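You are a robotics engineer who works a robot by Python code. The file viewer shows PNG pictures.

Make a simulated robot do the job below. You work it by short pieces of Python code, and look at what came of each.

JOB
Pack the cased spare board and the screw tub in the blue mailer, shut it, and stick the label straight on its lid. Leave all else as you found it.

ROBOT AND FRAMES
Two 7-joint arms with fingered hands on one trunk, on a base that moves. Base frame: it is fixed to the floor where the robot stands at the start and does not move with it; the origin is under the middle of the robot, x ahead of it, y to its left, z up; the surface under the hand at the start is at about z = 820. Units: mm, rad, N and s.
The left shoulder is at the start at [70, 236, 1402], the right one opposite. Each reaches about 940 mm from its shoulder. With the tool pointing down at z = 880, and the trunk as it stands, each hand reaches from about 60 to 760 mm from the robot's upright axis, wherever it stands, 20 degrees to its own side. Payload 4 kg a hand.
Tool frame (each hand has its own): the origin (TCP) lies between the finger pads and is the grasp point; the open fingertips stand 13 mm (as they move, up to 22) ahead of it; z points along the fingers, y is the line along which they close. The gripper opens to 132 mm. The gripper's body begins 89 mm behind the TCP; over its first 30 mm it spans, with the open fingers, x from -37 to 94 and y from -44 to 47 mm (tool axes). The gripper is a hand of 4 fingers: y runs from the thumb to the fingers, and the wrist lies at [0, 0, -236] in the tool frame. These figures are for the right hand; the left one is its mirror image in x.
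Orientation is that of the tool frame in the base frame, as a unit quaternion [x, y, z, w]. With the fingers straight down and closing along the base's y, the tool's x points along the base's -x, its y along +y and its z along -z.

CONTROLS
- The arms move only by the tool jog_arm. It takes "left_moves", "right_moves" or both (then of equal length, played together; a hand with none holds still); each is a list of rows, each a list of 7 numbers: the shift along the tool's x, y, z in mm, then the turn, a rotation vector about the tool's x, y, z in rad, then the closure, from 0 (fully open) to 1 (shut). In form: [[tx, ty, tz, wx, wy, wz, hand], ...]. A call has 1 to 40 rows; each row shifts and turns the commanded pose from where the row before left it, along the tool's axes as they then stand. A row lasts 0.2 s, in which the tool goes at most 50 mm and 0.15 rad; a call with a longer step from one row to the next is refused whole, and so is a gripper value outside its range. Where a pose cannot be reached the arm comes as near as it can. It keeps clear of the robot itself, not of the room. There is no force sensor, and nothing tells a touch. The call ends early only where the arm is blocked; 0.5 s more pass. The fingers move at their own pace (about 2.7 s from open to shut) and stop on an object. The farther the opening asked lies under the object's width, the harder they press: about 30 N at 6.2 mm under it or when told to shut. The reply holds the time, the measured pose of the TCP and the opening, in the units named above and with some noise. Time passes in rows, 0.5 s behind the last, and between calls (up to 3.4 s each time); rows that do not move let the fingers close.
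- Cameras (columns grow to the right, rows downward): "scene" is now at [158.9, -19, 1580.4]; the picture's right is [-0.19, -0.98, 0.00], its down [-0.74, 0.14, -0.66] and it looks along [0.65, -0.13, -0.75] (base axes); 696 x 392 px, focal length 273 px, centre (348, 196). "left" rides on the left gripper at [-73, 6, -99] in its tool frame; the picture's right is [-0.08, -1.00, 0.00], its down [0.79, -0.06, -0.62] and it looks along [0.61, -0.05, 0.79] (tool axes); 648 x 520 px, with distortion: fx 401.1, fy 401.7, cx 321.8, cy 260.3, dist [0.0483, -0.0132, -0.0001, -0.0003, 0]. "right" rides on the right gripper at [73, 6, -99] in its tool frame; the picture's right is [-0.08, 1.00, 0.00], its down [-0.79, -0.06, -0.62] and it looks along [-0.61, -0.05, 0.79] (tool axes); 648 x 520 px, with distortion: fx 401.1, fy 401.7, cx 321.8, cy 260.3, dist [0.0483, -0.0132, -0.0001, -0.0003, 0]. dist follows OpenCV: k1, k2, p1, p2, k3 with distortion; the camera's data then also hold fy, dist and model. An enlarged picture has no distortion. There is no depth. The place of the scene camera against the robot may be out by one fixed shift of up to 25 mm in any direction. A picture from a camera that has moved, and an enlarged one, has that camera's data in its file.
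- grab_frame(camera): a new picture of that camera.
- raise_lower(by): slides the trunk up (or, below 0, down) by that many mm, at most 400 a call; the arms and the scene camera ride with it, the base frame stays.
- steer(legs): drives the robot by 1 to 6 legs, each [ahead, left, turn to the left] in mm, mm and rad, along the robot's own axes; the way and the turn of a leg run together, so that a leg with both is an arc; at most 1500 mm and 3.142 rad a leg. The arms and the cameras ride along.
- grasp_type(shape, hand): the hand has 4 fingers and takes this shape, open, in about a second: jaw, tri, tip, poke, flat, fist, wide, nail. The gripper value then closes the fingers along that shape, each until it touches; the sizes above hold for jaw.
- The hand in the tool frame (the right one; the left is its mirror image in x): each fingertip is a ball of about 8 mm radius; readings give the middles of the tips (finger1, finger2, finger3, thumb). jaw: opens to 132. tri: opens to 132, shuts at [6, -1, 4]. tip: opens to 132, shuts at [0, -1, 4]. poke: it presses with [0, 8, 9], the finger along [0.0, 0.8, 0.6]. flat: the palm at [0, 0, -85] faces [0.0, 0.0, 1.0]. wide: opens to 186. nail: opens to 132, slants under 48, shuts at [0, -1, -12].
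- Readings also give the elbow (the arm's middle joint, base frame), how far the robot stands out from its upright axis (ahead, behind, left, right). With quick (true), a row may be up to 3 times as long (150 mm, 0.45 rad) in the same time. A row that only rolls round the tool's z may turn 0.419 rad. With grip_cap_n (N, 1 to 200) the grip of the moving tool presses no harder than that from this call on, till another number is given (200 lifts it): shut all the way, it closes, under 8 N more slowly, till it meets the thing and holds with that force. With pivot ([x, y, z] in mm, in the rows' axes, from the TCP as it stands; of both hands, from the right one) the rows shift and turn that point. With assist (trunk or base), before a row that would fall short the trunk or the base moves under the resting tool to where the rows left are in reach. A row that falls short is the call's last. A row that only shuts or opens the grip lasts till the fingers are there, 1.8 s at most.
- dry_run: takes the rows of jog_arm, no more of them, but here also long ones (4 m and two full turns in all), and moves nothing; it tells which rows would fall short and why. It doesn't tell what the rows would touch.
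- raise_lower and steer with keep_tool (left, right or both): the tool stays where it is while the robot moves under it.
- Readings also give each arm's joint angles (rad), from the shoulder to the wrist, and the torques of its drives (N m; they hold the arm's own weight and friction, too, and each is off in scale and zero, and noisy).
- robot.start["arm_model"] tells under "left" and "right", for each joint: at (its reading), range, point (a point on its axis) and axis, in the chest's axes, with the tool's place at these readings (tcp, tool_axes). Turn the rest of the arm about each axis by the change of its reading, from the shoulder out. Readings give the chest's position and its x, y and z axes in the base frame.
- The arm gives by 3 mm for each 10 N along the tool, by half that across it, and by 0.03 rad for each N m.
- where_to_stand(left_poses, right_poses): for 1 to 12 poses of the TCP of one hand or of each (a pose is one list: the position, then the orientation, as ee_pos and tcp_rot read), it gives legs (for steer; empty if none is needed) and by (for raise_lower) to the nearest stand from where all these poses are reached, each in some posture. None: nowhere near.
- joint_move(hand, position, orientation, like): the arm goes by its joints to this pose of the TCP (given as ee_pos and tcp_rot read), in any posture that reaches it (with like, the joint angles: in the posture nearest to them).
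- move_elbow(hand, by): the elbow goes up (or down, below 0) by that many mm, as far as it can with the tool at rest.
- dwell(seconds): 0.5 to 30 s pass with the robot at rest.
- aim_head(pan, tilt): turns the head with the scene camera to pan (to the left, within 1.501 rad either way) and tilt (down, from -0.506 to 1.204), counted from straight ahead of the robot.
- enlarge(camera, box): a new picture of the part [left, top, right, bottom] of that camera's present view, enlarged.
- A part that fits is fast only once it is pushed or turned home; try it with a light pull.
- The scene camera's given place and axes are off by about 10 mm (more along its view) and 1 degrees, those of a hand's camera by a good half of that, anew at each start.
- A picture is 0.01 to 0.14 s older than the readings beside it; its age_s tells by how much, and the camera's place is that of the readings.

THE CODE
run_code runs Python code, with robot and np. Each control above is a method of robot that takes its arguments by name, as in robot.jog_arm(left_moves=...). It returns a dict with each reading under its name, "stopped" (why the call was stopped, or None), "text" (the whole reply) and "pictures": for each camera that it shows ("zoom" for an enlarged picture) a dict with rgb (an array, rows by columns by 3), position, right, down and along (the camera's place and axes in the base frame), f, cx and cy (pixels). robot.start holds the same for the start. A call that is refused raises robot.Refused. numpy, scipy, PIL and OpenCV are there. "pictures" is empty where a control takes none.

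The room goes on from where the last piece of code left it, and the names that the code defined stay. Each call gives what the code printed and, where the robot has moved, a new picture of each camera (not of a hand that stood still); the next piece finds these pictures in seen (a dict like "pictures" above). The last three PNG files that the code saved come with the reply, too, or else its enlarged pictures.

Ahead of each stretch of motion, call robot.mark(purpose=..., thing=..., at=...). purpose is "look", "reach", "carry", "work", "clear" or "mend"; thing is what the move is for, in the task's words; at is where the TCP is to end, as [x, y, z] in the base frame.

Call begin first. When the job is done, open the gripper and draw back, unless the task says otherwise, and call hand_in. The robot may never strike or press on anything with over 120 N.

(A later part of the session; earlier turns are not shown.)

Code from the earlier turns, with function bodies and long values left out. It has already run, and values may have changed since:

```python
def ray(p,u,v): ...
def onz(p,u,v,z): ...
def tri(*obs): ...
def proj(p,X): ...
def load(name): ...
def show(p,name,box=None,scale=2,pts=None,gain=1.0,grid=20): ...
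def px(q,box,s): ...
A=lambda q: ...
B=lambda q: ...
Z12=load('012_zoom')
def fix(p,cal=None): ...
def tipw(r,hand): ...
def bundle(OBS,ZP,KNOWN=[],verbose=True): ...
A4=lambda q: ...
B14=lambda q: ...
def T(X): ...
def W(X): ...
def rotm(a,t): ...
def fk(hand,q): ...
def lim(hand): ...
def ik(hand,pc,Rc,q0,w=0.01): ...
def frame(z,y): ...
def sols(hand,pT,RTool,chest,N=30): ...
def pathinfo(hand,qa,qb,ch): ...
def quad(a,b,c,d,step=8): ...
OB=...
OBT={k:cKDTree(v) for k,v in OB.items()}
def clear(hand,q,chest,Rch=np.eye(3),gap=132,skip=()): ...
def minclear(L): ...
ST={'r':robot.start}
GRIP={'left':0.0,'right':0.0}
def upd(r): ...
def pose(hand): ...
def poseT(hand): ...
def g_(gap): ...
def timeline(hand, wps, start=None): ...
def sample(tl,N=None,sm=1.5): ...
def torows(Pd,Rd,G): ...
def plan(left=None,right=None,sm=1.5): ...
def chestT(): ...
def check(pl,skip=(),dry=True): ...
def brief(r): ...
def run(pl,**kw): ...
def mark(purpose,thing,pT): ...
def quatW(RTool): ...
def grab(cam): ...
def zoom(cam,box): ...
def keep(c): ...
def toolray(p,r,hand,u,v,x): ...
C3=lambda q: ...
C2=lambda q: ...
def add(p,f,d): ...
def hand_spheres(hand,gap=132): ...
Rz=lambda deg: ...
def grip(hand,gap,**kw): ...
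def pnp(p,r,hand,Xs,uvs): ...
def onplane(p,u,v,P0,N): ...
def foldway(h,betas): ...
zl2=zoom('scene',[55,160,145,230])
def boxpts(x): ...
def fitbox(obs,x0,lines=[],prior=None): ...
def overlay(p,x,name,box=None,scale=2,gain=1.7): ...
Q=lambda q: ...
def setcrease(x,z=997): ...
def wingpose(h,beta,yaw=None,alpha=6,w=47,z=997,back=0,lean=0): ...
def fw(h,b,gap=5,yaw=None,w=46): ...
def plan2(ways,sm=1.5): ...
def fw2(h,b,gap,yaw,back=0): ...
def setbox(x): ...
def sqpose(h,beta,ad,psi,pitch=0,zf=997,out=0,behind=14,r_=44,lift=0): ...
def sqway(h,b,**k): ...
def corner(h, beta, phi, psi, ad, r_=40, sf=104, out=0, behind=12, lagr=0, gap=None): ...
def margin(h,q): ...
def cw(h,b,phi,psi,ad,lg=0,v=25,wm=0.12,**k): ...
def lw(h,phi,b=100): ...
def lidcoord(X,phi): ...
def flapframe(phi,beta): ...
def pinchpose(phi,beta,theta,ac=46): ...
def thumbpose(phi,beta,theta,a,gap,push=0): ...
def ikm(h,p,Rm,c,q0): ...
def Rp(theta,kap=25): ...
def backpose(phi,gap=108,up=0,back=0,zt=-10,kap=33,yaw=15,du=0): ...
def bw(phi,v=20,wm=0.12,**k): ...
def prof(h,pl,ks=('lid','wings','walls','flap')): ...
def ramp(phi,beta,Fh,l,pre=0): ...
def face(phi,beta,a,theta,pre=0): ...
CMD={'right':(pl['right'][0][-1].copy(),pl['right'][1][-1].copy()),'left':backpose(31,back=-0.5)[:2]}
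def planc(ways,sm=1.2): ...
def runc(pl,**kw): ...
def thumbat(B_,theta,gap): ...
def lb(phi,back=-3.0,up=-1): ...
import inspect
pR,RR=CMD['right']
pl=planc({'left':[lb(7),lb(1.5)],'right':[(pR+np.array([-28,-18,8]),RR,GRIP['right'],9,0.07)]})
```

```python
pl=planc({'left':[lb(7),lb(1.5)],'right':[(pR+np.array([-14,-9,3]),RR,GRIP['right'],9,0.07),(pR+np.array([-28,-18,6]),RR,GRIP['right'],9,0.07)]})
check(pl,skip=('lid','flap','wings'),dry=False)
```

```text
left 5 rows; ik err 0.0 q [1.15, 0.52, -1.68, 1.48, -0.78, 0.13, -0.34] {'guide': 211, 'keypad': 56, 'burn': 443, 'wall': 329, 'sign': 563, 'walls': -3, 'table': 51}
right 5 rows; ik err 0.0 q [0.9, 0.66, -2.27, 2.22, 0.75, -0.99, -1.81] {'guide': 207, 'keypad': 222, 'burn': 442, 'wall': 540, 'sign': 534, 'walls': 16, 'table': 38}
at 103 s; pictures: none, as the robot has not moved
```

```python
mark('work','blue mailer lid',lb(1.5)[0])
r=runc(pl)
print(tipw(r,'left'))
z=zoom('scene',[250,180,390,280])
```

```text
left T [ 469.9 -244.9  906.9] z [-0.07, -0.6, -0.8] y [-0.93, -0.26, 0.28] gap 108.4 q [1.15, 0.531, -1.667, 1.506, -0.78, 0.126, -0.337] elbow [ 324.7  146.2 1264.2]
right T [ 305.5 -257.3  901.3] z [0.52, 0.44, -0.73] y [-0.81, -0.02, -0.59] gap 36.9 q [0.796, 0.716, -2.161, 2.222, 0.723, -0.958, -1.894] elbow [ 232.8 -681.2 1187.1]
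stopped None t 104.7 base [125.4, -202.8, 0.674] chest [ -23.9 -238.6 1394.3]
left joints allow a turn about the tool's z of [3.142, -3.665]
right joints allow a turn about the tool's z of [5.934, -1.396]
off {'right': array([ 1.4, -1.3, -1.8]), 'left': array([-2.9,  1.5,  3. ])}
[[469.6  57.  908.4]
 [487.   46.7 919.3]
 [504.6  39.7 932.8]
 [557.  144.7 886. ]]
at 105 s; pictures: scene, right, left, 149_zoom.png
```

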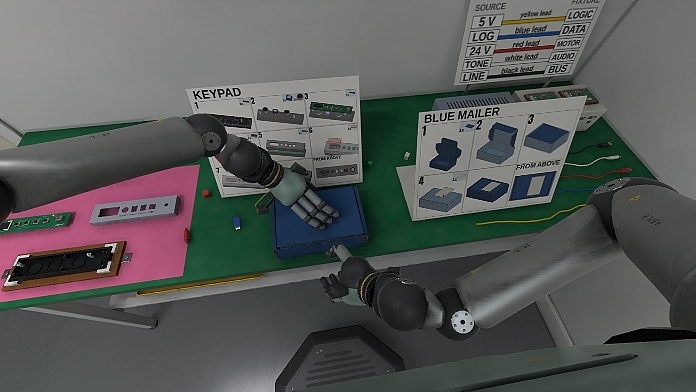

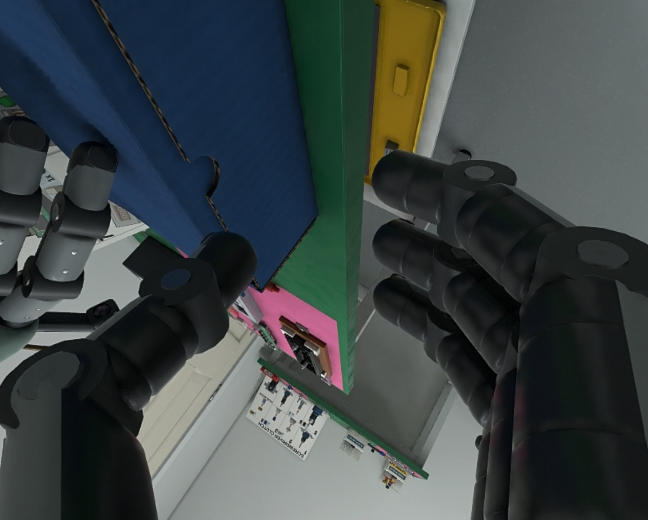

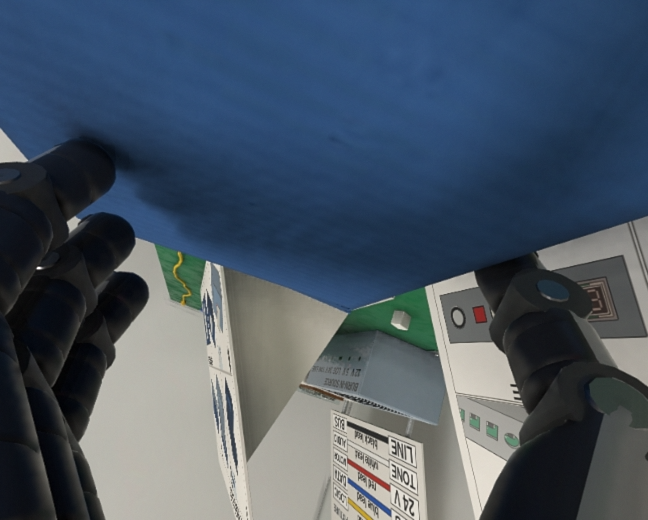

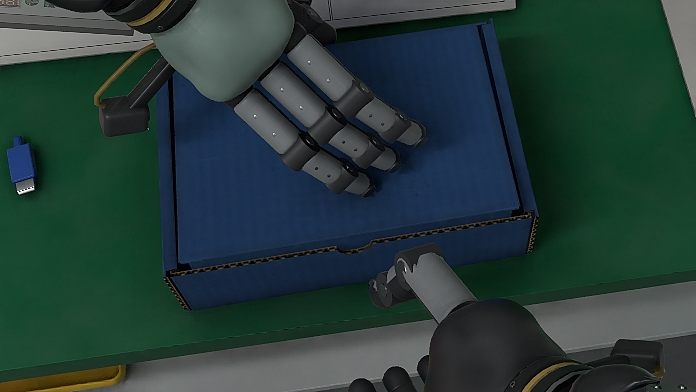

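```python
pl=planc({'left':[lb(-2.7)]})
check(pl,skip=('lid','flap','wings'),dry=False)
mark('work','blue mailer lid',lb(-2.7)[0])
r=runc(pl)
print([np.round(T(t),1) for t in tipw(r,'left')])
z=zoom('scene',[250,180,390,280])
```

```text
left 3 rows; ik err 0.0 q [1.14, 0.53, -1.68, 1.52, -0.75, 0.05, -0.36] {'guide': 210, 'keypad': 56, 'burn': 443, 'wall': 362, 'sign': 563, 'walls': -4, 'table': 51}
left T [ 468.9 -246.3  902.3] z [-0.03, -0.58, -0.82] y [-0.94, -0.26, 0.22] gap 108.8 q [1.143, 0.541, -1.677, 1.553, -0.75, 0.044, -0.354] elbow [ 322.4  152.4 1263.7]
right T [ 305.4 -257.3  901.2] z [0.53, 0.43, -0.73] y [-0.81, -0.01, -0.59] gap 36.9 q [0.796, 0.714, -2.161, 2.222, 0.724, -0.958, -1.894] elbow [ 233.1 -680.2 1187.9]
stopped None t 105.6 base [125.4, -202.8, 0.674] chest [ -23.9 -238.8 1394.3]
left joints allow a turn about the tool's z of [3.142, -3.665]
off {'right': array([ 1.4, -1.2, -1.9]), 'left': array([-2.6,  0.4,  2.5])}
[array([ 403.3, -246.8,  899.8]), array([ 409.9, -266. ,  910.6]), array([ 418.6, -282.6,  924.3]), array([ 527.4, -231.9,  885.3])]
at 106 s; pictures: scene, left, 152_zoom.png
```

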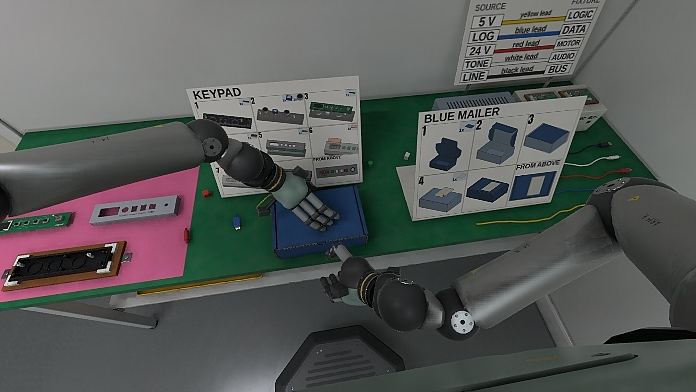

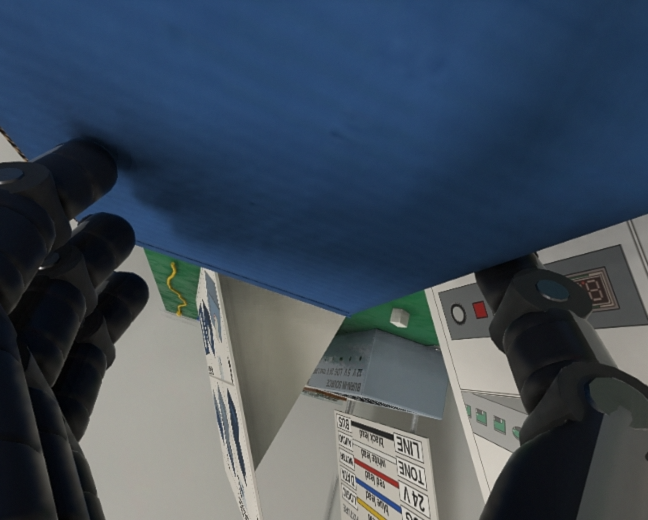

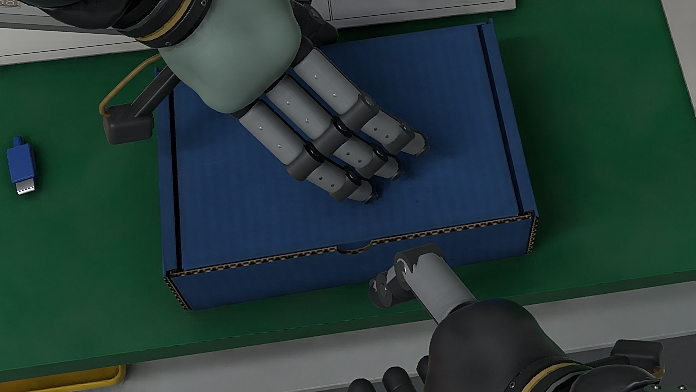

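```python
za=zoom('scene',[270,215,335,262])
zb=zoom('scene',[320,205,385,252])
zc=zoom('right',[0,0,330,300])
```

```text
at 106 s; pictures: 154_zoom.png, 155_zoom.png, 156_zoom.png
```

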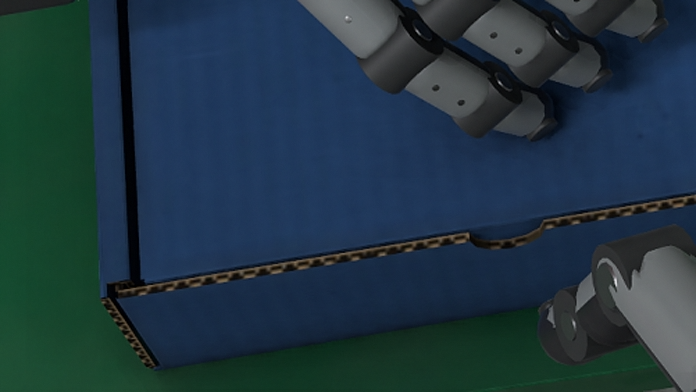

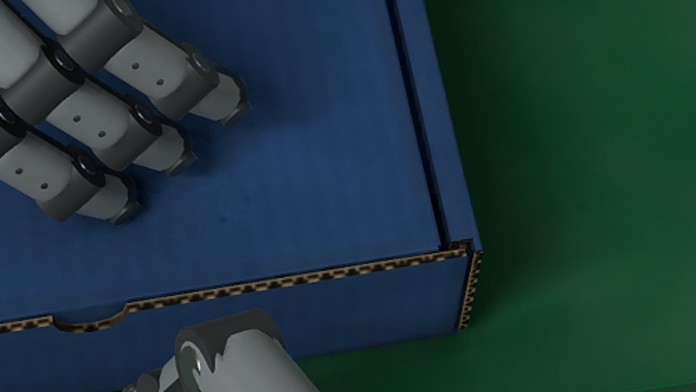

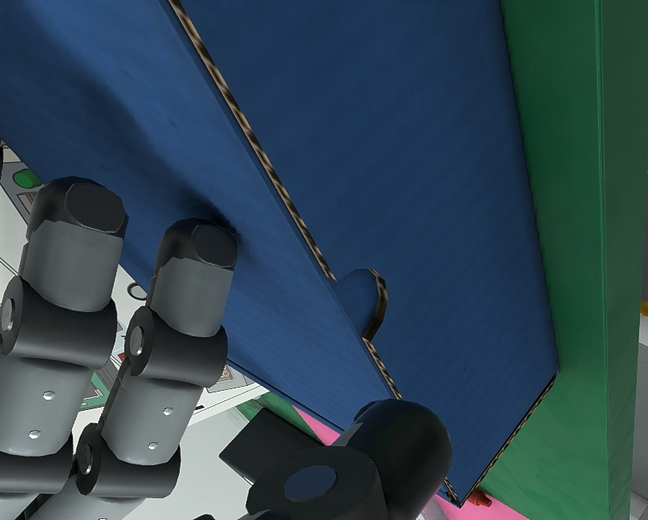

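```python
from PIL import Image
for nm,p in (('a',Z12),('b',zl2)):
    print(p.keys(), p['rgb'].shape, T(np.array(p['position'])), p['f'])
    Image.fromarray(p['rgb']).resize((p['rgb'].shape[1]*2,p['rgb'].shape[0]*2),Image.LANCZOS).save(f'lab_{nm}.png')
import os
print(sorted(os.listdir('pics'))[-70:] if os.path.isdir('pics') else os.listdir('.'))
```

```text
dict_keys(['position', 'right', 'down', 'along', 'f', 'cx', 'cy', 'age_s', 'rgb', 'cam']) (392, 696, 3) [ 145.3   -4.4 1580.2] 1946.5
dict_keys(['position', 'right', 'down', 'along', 'f', 'cx', 'cy', 'age_s', 'rgb', 'cam']) (392, 696, 3) [ 244.8 -249.4 1563.8] 1529.4
['127_scene.json', '127_scene.png', '128_left.json', '128_left.png', '129_right.json', '129_right.png', '131_left.json', '131_left.png', '132_right.json', '132_right.png', '133_left.json', '133_left.png', '133_right.json', '133_right.png', '133_scene.json', '133_scene.png', '136_zoom.json', '136_zoom.png', '137_left.json', '137_left.png', '137_right.json', '137_right.png', '137_scene.json', '137_scene.png', '138_left.json', '138_left.png', '140_left.json', '140_left.png', '140_right.json', '140_right.png', '140_scene.json', '140_scene.png', '142_zoom.json', '142_zoom.png', '143_left.json', '143_left.png', '143_right.json', '143_right.png', '143_scene.json', '143_scene.png', '144_zoom.json', '144_zoom.png', '145_zoom.json', '145_zoom.png', '146_zoom.json', '146_zoom.png', '147_zoom.json', '147_zoom.png', '149_zoom.json', '149_zoom.png', '150_left.json', '150_left.png', '150_right.json', '150_right.png', '150_scene.json', '150_scene.png', '152_zoom.json', '152_zoom.png', '153_left.json', '153_left.png', '153_right.json', '153_right.png', '153_scene.json', '153_scene.png', '154_zoom.json', '154_zoom.png', '155_zoom.json', '155_zoom.png', '156_zoom.json',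 '156_zoom.png']
at 106 s; pictures: lab_a.png, lab_b.png
```

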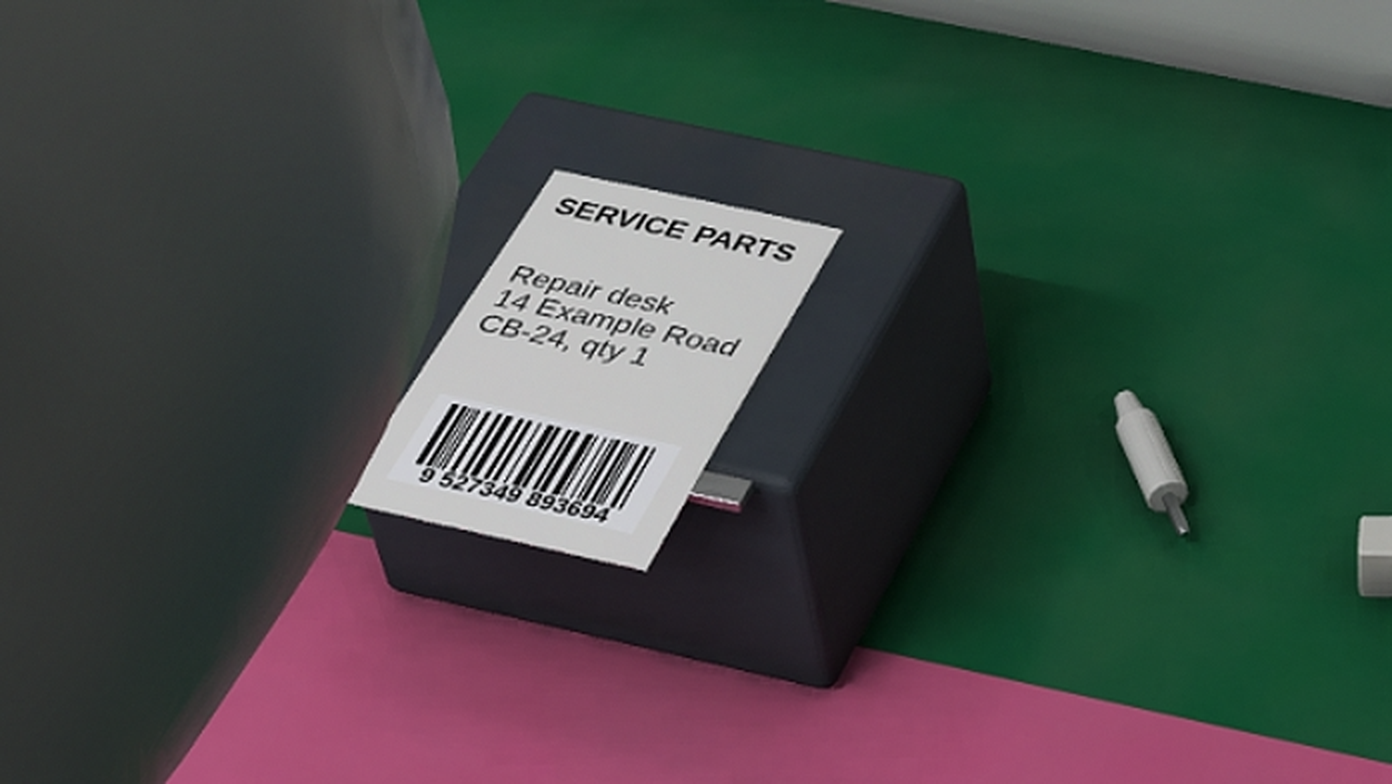

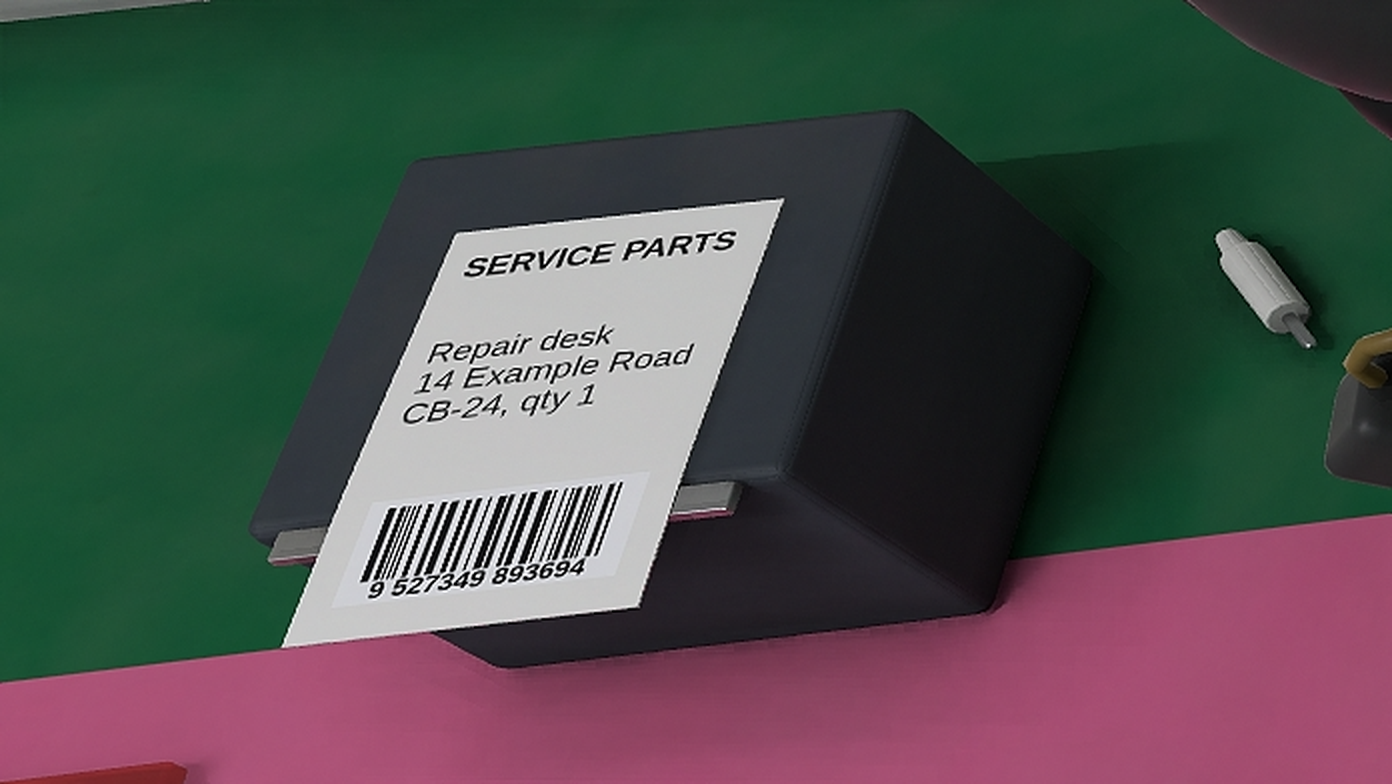

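```python
np.set_printoptions(precision=1,suppress=True)
A=fix(Z12);B=fix(zl2)
ptsA={'FL':(348,503),'FR':(648,571),'BR':(843,231),'BL':(554,170),'barRf':(745,505),'barRb':(753,480),'topFR':(795,482),'botFR':(833,688),'topBR':(962,181),'botBR':(990,385),'botFL':(390,590),'topBL':(530,92)}
ptsB={'FL':(281,648),'FR':(639,606),'BR':(784,198),'BL':(455,233),'barRf':(731,508),'barRb':(742,481),'topFR':(781,474),'botFR':(990,611),'topBR':(908,109),'botBR':(1093,268),'botFL':(502,668),'topBL':(413,159)}
for k in ptsA:
    a=np.array(ptsA[k])/2;b=np.array(ptsB[k])/2
    res=tri((A,*a),(B,*b))
    print(k,res if not isinstance(res,np.ndarray) else T(res))
for k in ('botFR','botBR','botFL'):
    print(k,onz(A,*(np.array(ptsA[k])/2),824),onz(B,*(np.array(ptsB[k])/2),824))
for z in (890,900,910,920):
    print(z,[onz(B,*(np.array(ptsB[k])/2),z) for k in ('topFR','topBR','FL','FR','BR','BL')])
```

```text
FL (array([268.7, 725.6, 906.1]), [0.2, 0.2])
FR (array([315.2, 672.2, 900.9]), [0.0, 0.0])
BR (array([404.9, 743. , 901. ]), [0.1, 0.1])
BL (array([358. , 803.5, 900.9]), [0.0, 0.0])
barRf (array([342.2, 676.8, 901. ]), [0.2, 0.2])
barRb (array([348.2, 685. , 898. ]), [0.5, 0.5])
topFR (array([354.2, 675. , 901.7]), [0.9, 0.9])
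botFR (array([354. , 675.7, 828.7]), [0.3, 0.3])
topBR (array([438.6, 744.1, 898.1]), [0.1, 0.1])
botBR (array([437.7, 742.1, 827.6]), [0.4, 0.4])
botFL (array([281.7, 770.2, 826.2]), [0.1, 0.1])
topBL (array([366.6, 834. , 900.1]), [0.1, 0.1])
botFR [355.6 679.8 824. ] [353.8 680.2 824. ]
botBR [439.5 745.8 824. ] [437.9 745.6 824. ]
botFL [282.1 772.  824. ] [281.6 772.9 824. ]
890 [array([353.7, 687.1, 890. ]), array([439.6, 754. , 890. ]), array([266.5, 745.6, 890. ]), array([314.4, 684.4, 890. ]), array([405.8, 756.9, 890. ]), array([358. , 818.1, 890. ])]
900 [array([353.8, 675.8, 900. ]), array([438.3, 741.6, 900. ]), array([267.9, 733.3, 900. ]), array([315.1, 673.1, 900. ]), array([405.1, 744.5, 900. ]), array([358. , 804.7, 900. ])]
910 [array([353.8, 664.4, 910. ]), array([437.1, 729.2, 910. ]), array([269.3, 721.1, 910. ]), array([315.8, 661.8, 910. ]), array([404.3, 732. , 910. ]), array([358. , 791.3, 910. ])]
920 [array([353.9, 653.1, 920. ]), array([435.8, 716.9, 920. ]), array([270.8, 708.8, 920. ]), array([316.4, 650.5, 920. ]), array([403.6, 719.6, 920. ]), array([358., 778., 920.])]
at 106 s; pictures: none, as the robot has not moved
```

```python
LC={k:T(onz(B,*(np.array(ptsB[k])/2),900)) for k in ('FL','FR','BR','BL','barRf','barRb','topFR','topBR','topBL')}
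for k,v in LC.items(): print(k,v)
print({k:T(onz(A,*(np.array(ptsA[k])/2),900)) for k in ('FL','FR','BR','BL','barRf','barRb')})
s=grab('scene')
z4=zoom('scene',[0,150,230,310])
import inspect
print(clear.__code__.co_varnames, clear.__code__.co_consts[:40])
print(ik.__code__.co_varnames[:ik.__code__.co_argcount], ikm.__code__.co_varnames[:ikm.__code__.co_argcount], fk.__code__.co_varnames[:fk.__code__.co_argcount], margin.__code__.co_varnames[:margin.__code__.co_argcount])
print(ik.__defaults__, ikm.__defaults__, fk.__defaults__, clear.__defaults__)
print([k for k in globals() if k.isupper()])
```

```text
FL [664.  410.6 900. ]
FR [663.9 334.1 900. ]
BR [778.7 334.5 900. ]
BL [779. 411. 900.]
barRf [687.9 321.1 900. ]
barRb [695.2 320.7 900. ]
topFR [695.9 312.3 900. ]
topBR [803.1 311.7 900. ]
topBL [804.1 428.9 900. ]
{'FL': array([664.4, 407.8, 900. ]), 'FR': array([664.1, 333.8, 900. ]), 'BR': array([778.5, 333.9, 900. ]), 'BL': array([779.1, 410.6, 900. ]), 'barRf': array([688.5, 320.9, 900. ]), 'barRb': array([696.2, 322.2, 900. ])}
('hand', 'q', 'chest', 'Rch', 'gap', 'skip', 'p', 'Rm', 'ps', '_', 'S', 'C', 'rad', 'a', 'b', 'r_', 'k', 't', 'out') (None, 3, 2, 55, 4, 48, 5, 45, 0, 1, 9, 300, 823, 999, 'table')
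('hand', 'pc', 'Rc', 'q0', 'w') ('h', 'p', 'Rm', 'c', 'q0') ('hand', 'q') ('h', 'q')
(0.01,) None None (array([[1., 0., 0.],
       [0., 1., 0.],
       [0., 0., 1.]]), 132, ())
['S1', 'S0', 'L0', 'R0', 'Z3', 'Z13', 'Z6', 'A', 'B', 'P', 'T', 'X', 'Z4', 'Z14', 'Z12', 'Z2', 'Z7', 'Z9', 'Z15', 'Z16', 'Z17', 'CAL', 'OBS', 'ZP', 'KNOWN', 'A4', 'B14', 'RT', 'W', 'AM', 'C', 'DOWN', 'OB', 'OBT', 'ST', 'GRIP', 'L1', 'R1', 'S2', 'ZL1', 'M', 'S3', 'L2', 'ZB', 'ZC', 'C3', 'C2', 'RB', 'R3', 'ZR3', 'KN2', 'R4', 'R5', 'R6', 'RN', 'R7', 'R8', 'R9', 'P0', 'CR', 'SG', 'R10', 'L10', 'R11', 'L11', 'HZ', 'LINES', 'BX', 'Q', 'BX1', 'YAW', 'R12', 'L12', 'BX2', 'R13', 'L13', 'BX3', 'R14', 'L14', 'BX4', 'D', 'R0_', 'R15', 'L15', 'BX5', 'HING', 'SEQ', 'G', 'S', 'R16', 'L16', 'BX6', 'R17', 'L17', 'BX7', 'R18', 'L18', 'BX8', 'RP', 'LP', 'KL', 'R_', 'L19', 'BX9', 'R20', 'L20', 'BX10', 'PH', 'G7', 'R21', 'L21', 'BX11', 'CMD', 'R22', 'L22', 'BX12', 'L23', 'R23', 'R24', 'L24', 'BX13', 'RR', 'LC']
at 106 s; pictures: 158_zoom.png
```

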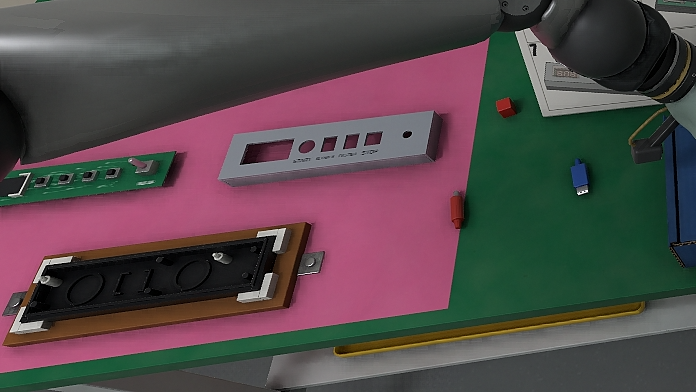

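```python
import types
for k,f in list(globals().items()):
    if isinstance(f,types.FunctionType):
        nm=set(f.__code__.co_names)
        for c in f.__code__.co_consts:
            if isinstance(c,types.CodeType): nm|=set(c.co_names)
        if nm&{'A','B','RR','pR','s','z','z1','z2','z3','z4','res','a','b'}: print('uses',k,nm&{'A','B','RR','pR','s','z','z1','z2','z3','z4','res','a','b'})
print(OB if 'OB' in globals() else None)
print(OBT)
print(ST.keys() if isinstance(ST,dict) else ST)
print(chestT())
qL=np.array([1.143,0.541,-1.677,1.553,-0.75,0.044,-0.354]);qR=np.array([0.796,0.714,-2.161,2.222,0.724,-0.958,-1.894])
print(ikm('left',*CMD['left'],chestT()[0] if isinstance(chestT(),tuple) else chestT(),qL))
print(margin('left',qL))
print([ (j['range']) for j in robot.start['arm_model']['left']['joints']] if 'joints' in robot.start['arm_model']['left'] else robot.start['arm_model']['left'])
print({k:r[k] for k in r if k not in ('pictures','text')})
```

```text
{'guide': array([[ 423. , -496. ,  824. ],
       [ 423.3, -504.3,  824. ],
       [ 423.6, -512.5,  824. ],
       ...,
       [ 586.7, -560. , 1060. ],
       [ 588.3, -560. , 1060. ],
       [ 590. , -560. , 1060. ]], shape=(2462, 3)), 'keypad': array([[ 577. ,   42. ,  824. ],
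       [ 576.8,   33.7,  824. ],
       [ 576.6,   25.5,  824. ],
       ...,
       [ 723.5, -364.4, 1092. ],
       [ 723.2, -372.7, 1092. ],
       [ 723. , -381. , 1092. ]], shape=(1976, 3)), 'lid': array([[ 521.3, -127.3,  893.5],
       [ 521.4, -131.4,  893.5],
       [ 521.4, -135.6,  893.5],
       ...,
       [ 404.9, -331.4,  971.9],
       [ 405. , -335.5,  971.9],
       [ 405.1, -339.7,  971.9]], shape=(1820, 3)), 'burn': array([[ 679. , -660. ,  824. ],
       [ 683.1, -660. ,  824. ],
       [ 687.3, -660. ,  824. ],
       ...,
       [ 789.9, -860. ,  918. ],
       [ 798.5, -860. ,  918. ],
       [ 807. , -860. ,  918. ]], shape=(1136, 3)), 'wall': array([[  905. ,   700. ,   824. ],
       [  905. ,   674.6,   824. ],
       [  905. ,   649.3,   824. ],
       ...,
       [  905. , -1049.3,  1700. ],
       [  905. , -1074.6,  1700. ],
       [  905. , -1100. ,  1700. ]], shape=(2520, 3)), 'sign': array([[  824. ,  -718. ,   953. ],
       [  824.1,  -726.3,   953. ],
       [  824.3,  -734.6,   953. ],
       ...,
       [  879.8, -1033.4,  1250. ],
       [  879.9, -1041.7,  1250. ],
       [  880. , -1050. ,  1250. ]], shape=(1517, 3)), 'wings': array([[ 521.3, -127.3,  893.5],
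       [ 518.1, -127.3,  892.9],
       [ 515. , -127.3,  892.3],
       ...,
       [ 456.1, -340.1,  880.2],
       [ 449.3, -340.4,  878.9],
       [ 442.4, -340.7,  877.5]], shape=(2482, 3)), 'flap': array([[ 400.1, -133.2,  973. ],
       [ 400.2, -137.4,  973. ],
       [ 400.3, -141.5,  973. ],
       ...,
       [ 389.8, -308.8,  914.5],
       [ 389.8, -312.1,  914.5],
       [ 389.9, -315.4,  914.5]], shape=(800, 3)), 'walls': array([[ 376.3, -351.6,  823.5],
       [ 376.2, -346.4,  823.5],
       [ 376.2, -341.2,  823.5],
       ...,
       [ 511.5, -115.5,  891.5],
       [ 516.8, -115.4,  891.5],
       [ 522.1, -115.3,  891.5]], shape=(2704, 3))}
{'guide': <scipy.spatial._ckdtree.cKDTree object at 0x7f43472f8b30>, 'keypad': <scipy.spatial._ckdtree.cKDTree object at 0x7f4347bb3e60>, 'lid': <scipy.spatial._ckdtree.cKDTree object at 0x7f43472fbd80>, 'burn': <scipy.spatial._ckdtree.cKDTree object at 0x7f43472f8eb0>, 'wall': <scipy.spatial._ckdtree.cKDTree object at 0x7f4347bb03c0>, 'sign': <scipy.spatial._ckdtree.cKDTree object at 0x7f4347bb3ed0>, 'wings': <scipy.spatial._ckdtree.cKDTree object at 0x7f43472fb060>, 'flap': <scipy.spatial._ckdtree.cKDTree object at 0x7f43472fbd10>, 'walls': <scipy.spatial._ckdtree.cKDTree object at 0x7f43472fad50>}
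dict_keys(['r'])
(array([ -23.9, -238.8, 1394.3]), array([[ 1., -0.,  0.],
       [ 0.,  1., -0.],
       [-0.,  0.,  1.]]))
(array([ 1.1,  0.5, -1.6,  1.5, -0.8,  0. , -0.4]), np.float64(0.0017286970382867197))
0.72
{'at': [1.71845, 0.76149, -1.8956, 1.60204, -1.34355, 0.09774, -2.3068], 'range': [[-1.15192, 2.96706], [-0.40143, 2.56563], [-2.56563, 2.56563], [0.03491, 2.51327], [-1.46608, 1.46608], [-2.00713, 2.00713], [-3.00197, 3.00197]], 'point': [[64.6, 161.1, 0.7], [64.6, 234.4, 0.7], [139.2, 306.3, 12.2], [335.0, 452.5, 32.0], [546.4, 275.4, -26.5], [552.5, 280.6, -104.6], [552.9, 280.6, -159.6]], 'axis': [[0.0, -1.0, -0.0008], [-0.1509, -0.0008, 0.9885], [-0.7155, -0.6899, -0.1098], [-0.0746, 0.2317, -0.9699], [-0.7369, -0.6681, -0.103], [-0.6714, 0.7411, -0.0037], [-0.0065, -0.0009, 1.0]], 'slides': [False, False, False, False, False, False, False], 'tcp': [554.1, 280.8, -340.9], 'tool_axes': [[-1.0, -0.0002, -0.0065], [-0.0002, 1.0, 0.0009], [0.0065, 0.0009, -1.0]]}
{'stopped': None, 't': 105.6, 'left_ee_pos': [520.8, 96.4, 902.3], 'left_tcp_rot': [0.915, -0.267, 0.238, 0.187], 'left_finger_gap': 108.8, 'left_shape': 'jaw', 'left_fingertips': [[-23.1, 61.3, 4.1], [-0.2, 62.4, 6.1], [22.9, 61.6, 4.3], [-0.5, -62.5, 4.0]], 'left_joint angles': [1.143, 0.541, -1.677, 1.553, -0.75, 0.044, -0.354], 'left_joint torques': [17.89, -1.54, 7.04, 1.14, 0.82, -0.31, 0.19], 'left_elbow': [159.1, 319.1, 1263.7], 'right_ee_pos': [399.1, -13.3, 901.2], 'right_tcp_rot': [0.867, -0.337, -0.057, -0.362], 'right_finger_gap': 36.9, 'right_shape': 'jaw', 'right_fingertips': [[23.0, 26.2, 4.3], [0.0, 25.9, 4.9], [-23.3, 26.2, 4.8], [0.5, -28.1, 3.3]], 'right_joint angles': [0.796, 0.714, -2.161, 2.222, 0.724, -0.958, -1.894], 'right_joint torques': [7.31, 4.59, 3.52, 6.96, 0.36, 0.47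, 0.26], 'right_elbow': [603.8, -390.4, 1187.9], "left joints allow a turn about the tool's z of": [3.142, -3.665], 'trunk travel left (down, up)': [-874.0, 66.0], 'robot x, y, heading': [125.4, -202.8, 0.674], 'stands out': [576.0, 288.0, 461.0, 523.0], 'chest position': [128.9, -202.4, 1394.3], 'chest axes': [[0.7803, 0.6254, -0.0028], [-0.6254, 0.7803, 0.0002], [0.0023, 0.0016, 1.0]], 'head pan, tilt': [-0.148, 1.051]}
at 106 s; pictures: none, as the robot has not moved
```

```python
def Rl(th,psi):
    t=np.radians(th)
    return Rz(psi)@frame([np.cos(t),0,-np.sin(t)],[np.sin(t),0,np.cos(t)])
print(Rl(25,0))
rng=np.random.default_rng(0)
RG=np.array(robot.start['arm_model']['left']['range'])
def best(h,p,Rm,c,seeds):
    out=[]
    for q0 in seeds:
        q,e=ikm(h,np.array(p,float),Rm,(np.array(c,float),np.eye(3)) if False else np.array(c,float),np.array(q0))
        if e<1.0: out.append((margin(h,q),q))
    out.sort(key=lambda t:-t[0])
    return out
import time
seeds=[qL,[1.0,0.3,-1.2,1.2,0,0,0],[0.6,0.8,-1.9,1.9,0,0.8,0.5],[1.2,0.2,-0.5,1.0,0.5,0,-1]]
t0=time.time()
np.set_printoptions(precision=2,suppress=True)
for dz in (0,-120,-220):
  for th in (20,35):
    for psi in (-20,0):
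        c=[-24,-239,1394+dz]
        o1=best('left',(674,372.5,902),Rl(th,psi),c,seeds[:2]);o2=best('left',(402,-232,917),Rl(th,psi),c,seeds[:3:2])
        print(dz,th,psi,'P1',(o1[0] if o1 else None),'P2',(o2[0] if o2 else None))
print(time.time()-t0)
```

```text
[[ 0.   0.4  0.9]
 [ 1.   0.   0. ]
 [ 0.   0.9 -0.4]]
0 20 -20 P1 None P2 (0.62, array([-0.1 ,  0.47, -1.18,  1.9 ,  0.8 , -0.32,  0.18]))
0 20 0 P1 (0.54, array([ 0.5 ,  0.75, -0.55,  0.58, -0.11,  0.41,  0.85])) P2 (0.48, array([-0.33,  0.07, -0.95,  1.77,  0.96, -0.14, -0.09]))
0 35 -20 P1 None P2 (0.49, array([-0.04,  0.46, -1.14,  2.02,  0.75, -0.73,  0.12]))
0 35 0 P1 (0.66, array([ 0.6 ,  0.85, -0.66,  0.69, -0.35,  0.16,  0.92])) P2 (0.43, array([-0.3 ,  0.02, -0.93,  1.9 ,  1.04, -0.5 , -0.28]))
-120 20 -20 P1 (0.59, array([ 0.75,  0.99, -0.86,  0.62, -0.36,  0.72,  0.9 ])) P2 (0.25, array([-0.18,  0.43, -1.07,  2.26,  0.83, -0.54, -0.15]))
-120 20 0 P1 (1.09, array([ 0.32,  1.03, -0.45,  1.12, -0.15,  0.12,  1.06])) P2 (0.39, array([-0.37,  0.01, -1.  ,  2.13,  1.05, -0.27, -0.47]))
-120 35 -20 P1 (0.62, array([ 0.97,  1.03, -1.09,  0.66, -0.6 ,  0.54,  0.9 ])) P2 (0.18, array([-0.17,  0.23, -0.98,  2.33,  1.  , -0.94, -0.5 ]))
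-120 35 0 P1 (1.08, array([ 0.66,  1.15, -0.83,  1.12, -0.38,  0.02,  1.26])) P2 (0.17, array([ 0.98,  0.41, -1.79,  2.25, -0.26, -1.84,  2.02]))
-220 20 -20 P1 (0.91, array([ 0.71,  1.17, -0.71,  0.94, -0.48,  0.55,  0.99])) P2 None
-220 20 0 P1 (1.17, array([ 0.72,  1.34, -1.05,  1.35, -0.01,  0.03,  1.46])) P2 (0.16, array([-0.41, -0.19, -1.06,  2.35,  1.14, -0.33, -0.89]))
-220 35 -20 P1 (0.73, array([ 1.11,  1.18, -1.09,  0.89, -0.74,  0.44,  0.99])) P2 None
-220 35 0 P1 (0.96, array([ 0.93,  1.3 , -1.02,  1.28, -0.5 , -0.01,  1.42])) P2 None
9.848990678787231
at 106 s; pictures: none, as the robot has not moved
```

```python
for dz in (0,-50,-90):
  for th in (10,15):
        c=[-24,-239,1394+dz]
        o1=best('left',(678,372.5,901),Rl(th,0),c,seeds[1:2]);o2=best('left',(402,-232,917),Rl(th+8,0),c,[seeds[2],[0.9,0.4,-1.8,2.2,-0.2,-1.6,1.9],[0.2,0.5,-1.5,2.1,0.8,-1.0,0.5]])
        print(dz,th,'P1',(o1[0] if o1 else None),'P2',o2)
# joint-space guide path
q1=best('left',(590,372.5,1000),Rl(14,0),[-24,-239,1394],[[0.9,0.9,-1.2,1.3,0,0,1.3]])[0][1];print(q1)
for s_ in np.linspace(0,1,7):
    o=fk('left',qL+(q1-qL)*s_); print(round(s_,2),o[0]+np.array([-24,-239,1394]),o[1][:,2],o[1][:,1])
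```

```text
0 10 P1 None P2 [(0.49, array([-0.31,  0.09, -0.98,  1.74,  0.98, -0.1 , -0.06])), (0.46, array([-0.29,  0.1 , -1.01,  1.74,  1.01, -0.12, -0.04])), (0.1, array([ 1.12,  0.02, -2.41,  1.8 , -0.35, -1.91,  2.74]))]
0 15 P1 (0.33, array([ 0.58,  0.67, -0.59,  0.37, -0.03,  0.58,  0.84])) P2 [(0.47, array([-0.3 ,  0.09, -0.98,  1.8 ,  0.99, -0.23, -0.11])), (0.44, array([-0.28,  0.1 , -1.01,  1.8 ,  1.02, -0.24, -0.09])), (0.17, array([ 1.13,  0.07, -2.36,  1.86, -0.32, -1.84,  2.67]))]
-50 10 P1 (0.66, array([ 0.4 ,  0.76, -0.4 ,  0.7 , -0.03,  0.47,  0.82])) P2 [(0.47, array([-0.34,  0.08, -0.98,  1.91,  1.  , -0.16, -0.2 ])), (0.44, array([-0.32,  0.09, -1.01,  1.91,  1.02, -0.17, -0.19])), (0.04, array([ 1.15,  0.11, -2.29,  1.96, -0.42, -1.97,  2.68]))]
-50 15 P1 (0.75, array([ 0.39,  0.81, -0.44,  0.79, -0.07,  0.36,  0.87])) P2 [(0.45, array([-0.34,  0.06, -0.98,  1.96,  1.02, -0.28, -0.27])), (0.42, array([-0.32,  0.07, -1.  ,  1.96,  1.04, -0.29, -0.26])), (0.1, array([ 1.14,  0.17, -2.22,  2.  , -0.41, -1.9 ,  2.6 ]))]
-90 10 P1 (0.87, array([ 0.32,  0.85, -0.38,  0.91, -0.01,  0.35,  0.91])) P2 [(0.45, array([-0.36,  0.06, -0.99,  2.03,  1.02, -0.21, -0.33])), (0.43, array([-0.34,  0.07, -1.01,  2.03,  1.04, -0.21, -0.33]))]
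-90 15 P1 (0.93, array([ 0.33,  0.91, -0.43,  0.97, -0.07,  0.26,  0.96])) P2 [(0.42, array([-0.36,  0.02, -0.98,  2.07,  1.05, -0.31, -0.41])), (0.4, array([-0.35,  0.03, -0.99,  2.07,  1.07, -0.32, -0.41])), (0.06, array([ 1.13,  0.24, -2.1 ,  2.11, -0.45, -1.95,  2.51]))]
[ 0.32  1.27 -1.07  1.26  0.53  0.11  1.47]
0.0 [ 466.16 -251.83  905.65] [-0.03 -0.58 -0.82] [-0.94 -0.25  0.21]
0.17 [ 522.39 -213.45  897.52] [ 0.17 -0.67 -0.72] [-0.68 -0.61  0.41]
0.33 [ 575.46 -134.64  889.34] [ 0.4  -0.66 -0.63] [-0.29 -0.75  0.6 ]
0.5 [612.88 -22.53 887.01] [ 0.62 -0.55 -0.56] [ 0.07 -0.67  0.74]
0.67 [627.71 109.8  899.83] [ 0.79 -0.37 -0.48] [ 0.3  -0.46  0.84]
0.83 [620.08 245.52 936.53] [ 0.91 -0.18 -0.38] [ 0.34 -0.21  0.92]
1.0 [ 596.34  367.03 1001.47] [ 0.97 -0.01 -0.24] [ 0.24 -0.    0.97]
at 106 s; pictures: none, as the robot has not moved
```

```python
from scipy.spatial import cKDTree
setbox([523,-232.3,0.9,0,88.5,88,90,-0.5,-2.6])
def boxcloud(n0,n1,u0,u1,z0,z1,st=5):
    g=np.array([[a,b,c] for a in np.linspace(n0,n1,max(2,int((n1-n0)/st))) for b in np.linspace(u0,u1,max(2,int((u1-u0)/st))) for c in np.linspace(z0,z1,max(2,int((z1-z0)/st)))])
    m=(np.isclose(g[:,0],n0)|np.isclose(g[:,0],n1)|np.isclose(g[:,1],u0)|np.isclose(g[:,1],u1)|np.isclose(g[:,2],z1))
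    return g[m]
Z4=fix(z4)
for nm,uv,zz in (('panel FL',(218,180),846),('panel FR',(427,153),846),('panel BR',(434,110),846),('panel BL',(236,133),846),('panel bot FR',(435,161),826),('pcb FR',(163,185),832),('pcb BR',(177,151),832),('pcb knob',(130,160),850),('fixt BR',(308,222),840),('fixt FR',(288,305),840),('post',(217,255),865)):
    print(nm,T(onz(Z4,*uv,zz)))
OB['disp']=np.vstack([boxcloud(695,804,311,430,824,900),boxcloud(688,696,320,425,895,900,3)])
OB['parts']=np.vstack([boxcloud(520,590,150,345,824,850,8),boxcloud(520,580,400,600,824,855,8),boxcloud(360,470,230,540,824,870,8)])
for k in ('disp','parts'): OBT[k]=cKDTree(OB[k])
def Rq(s_): return fk('left',qL+(q1-qL)*s_)[1]
p0,R0c=lb(-4)[:2]
wl=[(p0,R0c,GRIP['left'],6,0.07),
    (p0+np.array([4,2,18]),R0c,GRIP['left'],14,0.07),
    (p0+np.array([6,14,58]),R0c,GRIP['left'],30,0.1),
    (np.array([500,-90,1005]),Rq(0.3),g_(85),46,0.14),
    (np.array([545,170,1020]),Rq(0.65),g_(58),46,0.14),
    (np.array([585,372,992]),Rl(13,0),g_(36),40,0.14)]
pR,RRc=CMD['right']
Rrdy=frame([0.12,0.25,-1],[-1,0,0])
from scipy.spatial.transform import Rotation as Rot_, Slerp as Sl_
def sl(Ra,Rb,t): return Sl_([0,1],Rot_.from_matrix([Ra,Rb]))(t).as_matrix()
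wr=[(pR,RRc,GRIP['right'],9,0.07),(pR,RRc,GRIP['right'],9,0.07),
    (pR+np.array([-2,-8,14]),RRc,GRIP['right'],30,0.1),
    (np.array([315,-305,965]),sl(RRc,Rrdy,0.3),g_(28),40,0.14),
    (np.array([350,-360,1025]),sl(RRc,Rrdy,0.7),g_(18),40,0.14),
    (np.array([385,-395,1050]),Rrdy,g_(10),40,0.14)]
pl=planc({'left':wl,'right':wr})
check(pl,skip=('flap','wings'),dry=True)
prof('left',pl,('lid','walls','keypad','disp'))
```

```text
panel FL [533.08 380.59 846.  ]
panel FR [535.06 159.79 846.  ]
panel BR [592.67 161.43 846.  ]
panel BL [592.81 379.68 846.  ]
panel bot FR [535.17 161.2  826.  ]
pcb FR [543.8  452.05 832.  ]
pcb BR [587.08 451.99 832.  ]
pcb knob [570.38 480.73 850.  ]
fixt BR [470.47 275.12 840.  ]
fixt FR [380.2  271.85 840.  ]
post [433.79 336.61 865.  ]
left 24 rows; ik err 0.0 q [0.51, 1.26, -1.39, 1.22, 0.67, 0.08, 1.56] {'guide': 210, 'keypad': 56, 'lid': -4, 'burn': 443, 'wall': 301, 'sign': 561, 'walls': -4, 'disp': 114, 'parts': 85, 'table': 51}
right 24 rows; ik err 0.0 q [1.62, 0.95, -1.79, 2.3, -1.15, -0.15, -0.24] {'guide': 150, 'keypad': 244, 'lid': 49, 'burn': 384, 'wall': 459, 'sign': 501, 'walls': 44, 'disp': 665, 'parts': 443, 'table': 83}
every row is in reach
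left fingertips at the last pose, as now bent (base frame): [[258.0, 648.0, 1048.0], [244.0, 666.0, 1048.0], [229.0, 684.0, 1048.0], [222.0, 647.0, 926.0]]
every row is in reach
right fingertips at the last pose, as now bent (base frame): [[541.0, -104.0, 1035.0], [527.0, -86.0, 1041.0], [513.0, -69.0, 1046.0], [570.0, -54.0, 1049.0]]
[-4, -3, 2, 21, 41, 46, 50, 54, 59, 67, 80, 96, 114, 114, 114, 120, 131, 143, 155, 173, 159, 140, 127, 118, 114]
at 106 s; pictures: scene
```

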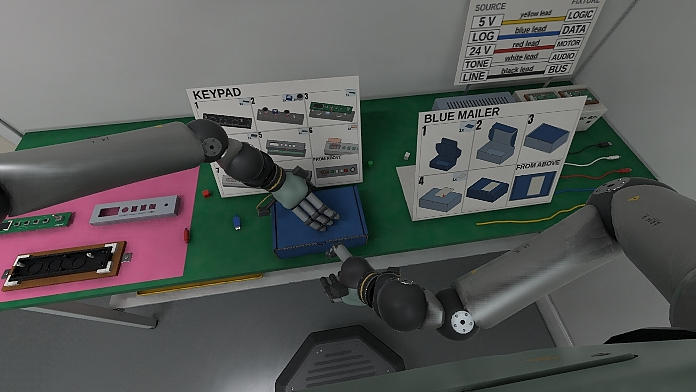

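```python
OB['parts']=np.vstack([boxcloud(533,594,159,381,824,848,8),boxcloud(540,590,450,650,824,852,8),boxcloud(378,472,270,560,824,868,8)])
OBT['parts']=cKDTree(OB['parts'])
p0,R0c=CMD['left']
wl2=[(p0+np.array([3,2,17]),R0c,GRIP['left'],12,0.07),(p0+np.array([6,14,57]),R0c,GRIP['left'],30,0.1)]+wl[3:]
pl=planc({'left':wl2,'right':wr[1:]})
check(pl,skip=('flap','wings'),dry=False)
prof('left',pl,('lid','walls','keypad','disp'))
mark('reach','label',wl2[-1][0])
r=runc(pl)
zb1=zoom('scene',[250,180,390,280])
```

```text
left 23 rows; ik err 0.0 q [0.5, 1.26, -1.39, 1.22, 0.66, 0.08, 1.56] {'guide': 210, 'keypad': 56, 'lid': -4, 'burn': 443, 'wall': 301, 'sign': 562, 'walls': -4, 'disp': 114, 'parts': 86, 'table': 51}
right 23 rows; ik err 0.0 q [1.62, 0.95, -1.79, 2.3, -1.15, -0.15, -0.24] {'guide': 150, 'keypad': 244, 'lid': 49, 'burn': 384, 'wall': 459, 'sign': 501, 'walls': 44, 'disp': 665, 'parts': 457, 'table': 83}
[-4, -2, 4, 27, 42, 47, 51, 55, 63, 73, 88, 111, 114, 114, 118, 129, 140, 153, 170, 161, 141, 127, 118, 114]
left T [583.99 372.78 987.8 ] z [0.98, -0.0, -0.22] y [0.22, 0.01, 0.98] gap 36.9 q [0.506, 1.271, -1.412, 1.225, 0.695, 0.077, 1.573] elbow [ 107.52  320.17 1279.5 ]
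right T [ 386.   -395.63 1048.2 ] z [0.11, 0.24, -0.96] y [-0.99, 0.02, -0.11] gap 10.1 q [1.573, 0.963, -1.735, 2.307, -1.183, -0.164, -0.253] elbow [ 269.44 -739.73 1389.8 ]
stopped None t 111.2 base [125.4, -202.8, 0.674] chest [ -24.26 -236.68 1394.4 ]
left joints allow a turn about the tool's z of [4.887, -1.571]
right joints allow a turn about the tool's z of [3.142, -2.793]
off {'right': array([ 1.  , -0.63, -1.8 ]), 'left': array([-1.01,  0.78, -4.2 ])}
at 111 s; pictures: scene, right, left, 163_zoom.png
```

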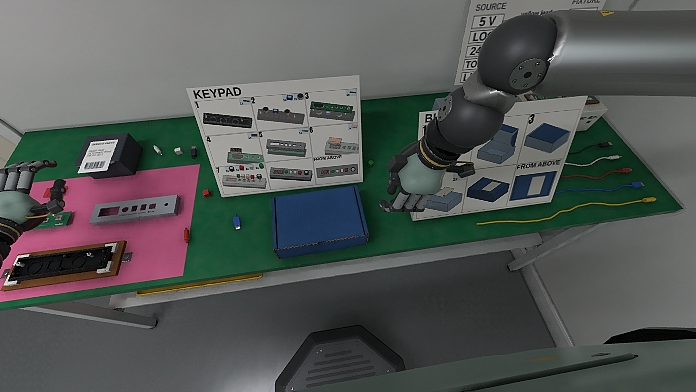

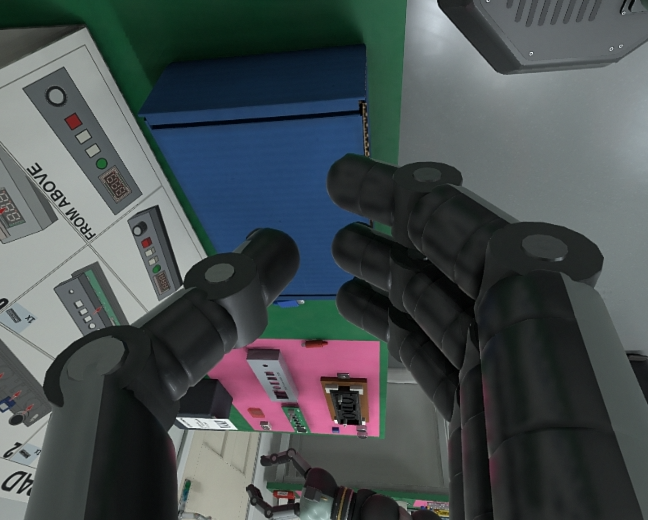

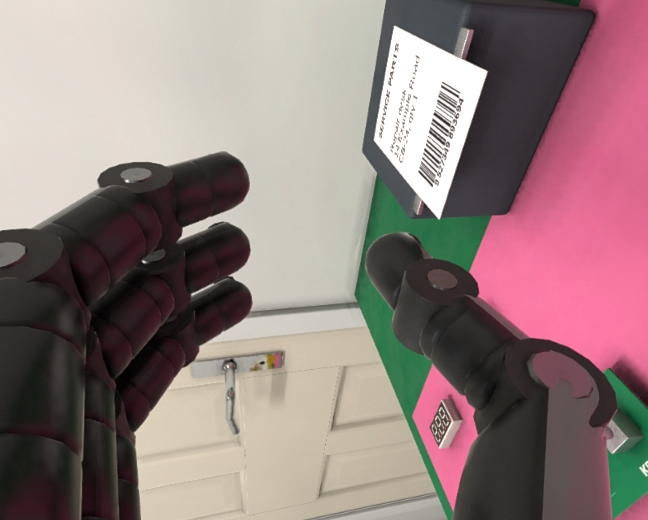

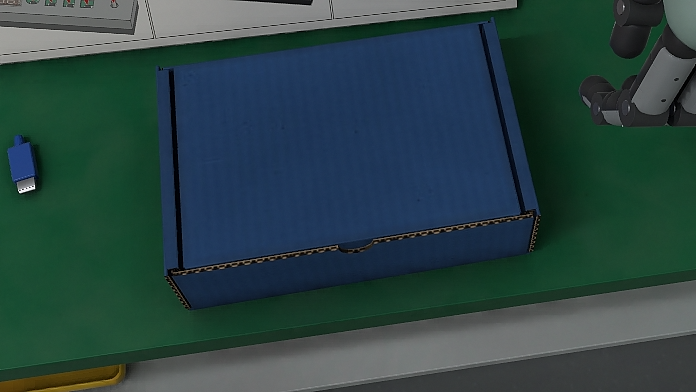

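```python
L25=keep('left');R25=keep('right');S25=keep('scene')
zl3=zoom('scene',[70,125,150,185])
zl4=zoom('left',[350,0,550,230])
zr4=zoom('right',[120,30,400,310])
```

```text
at 111 s; pictures: 165_zoom.png, 166_zoom.png, 167_zoom.png
```

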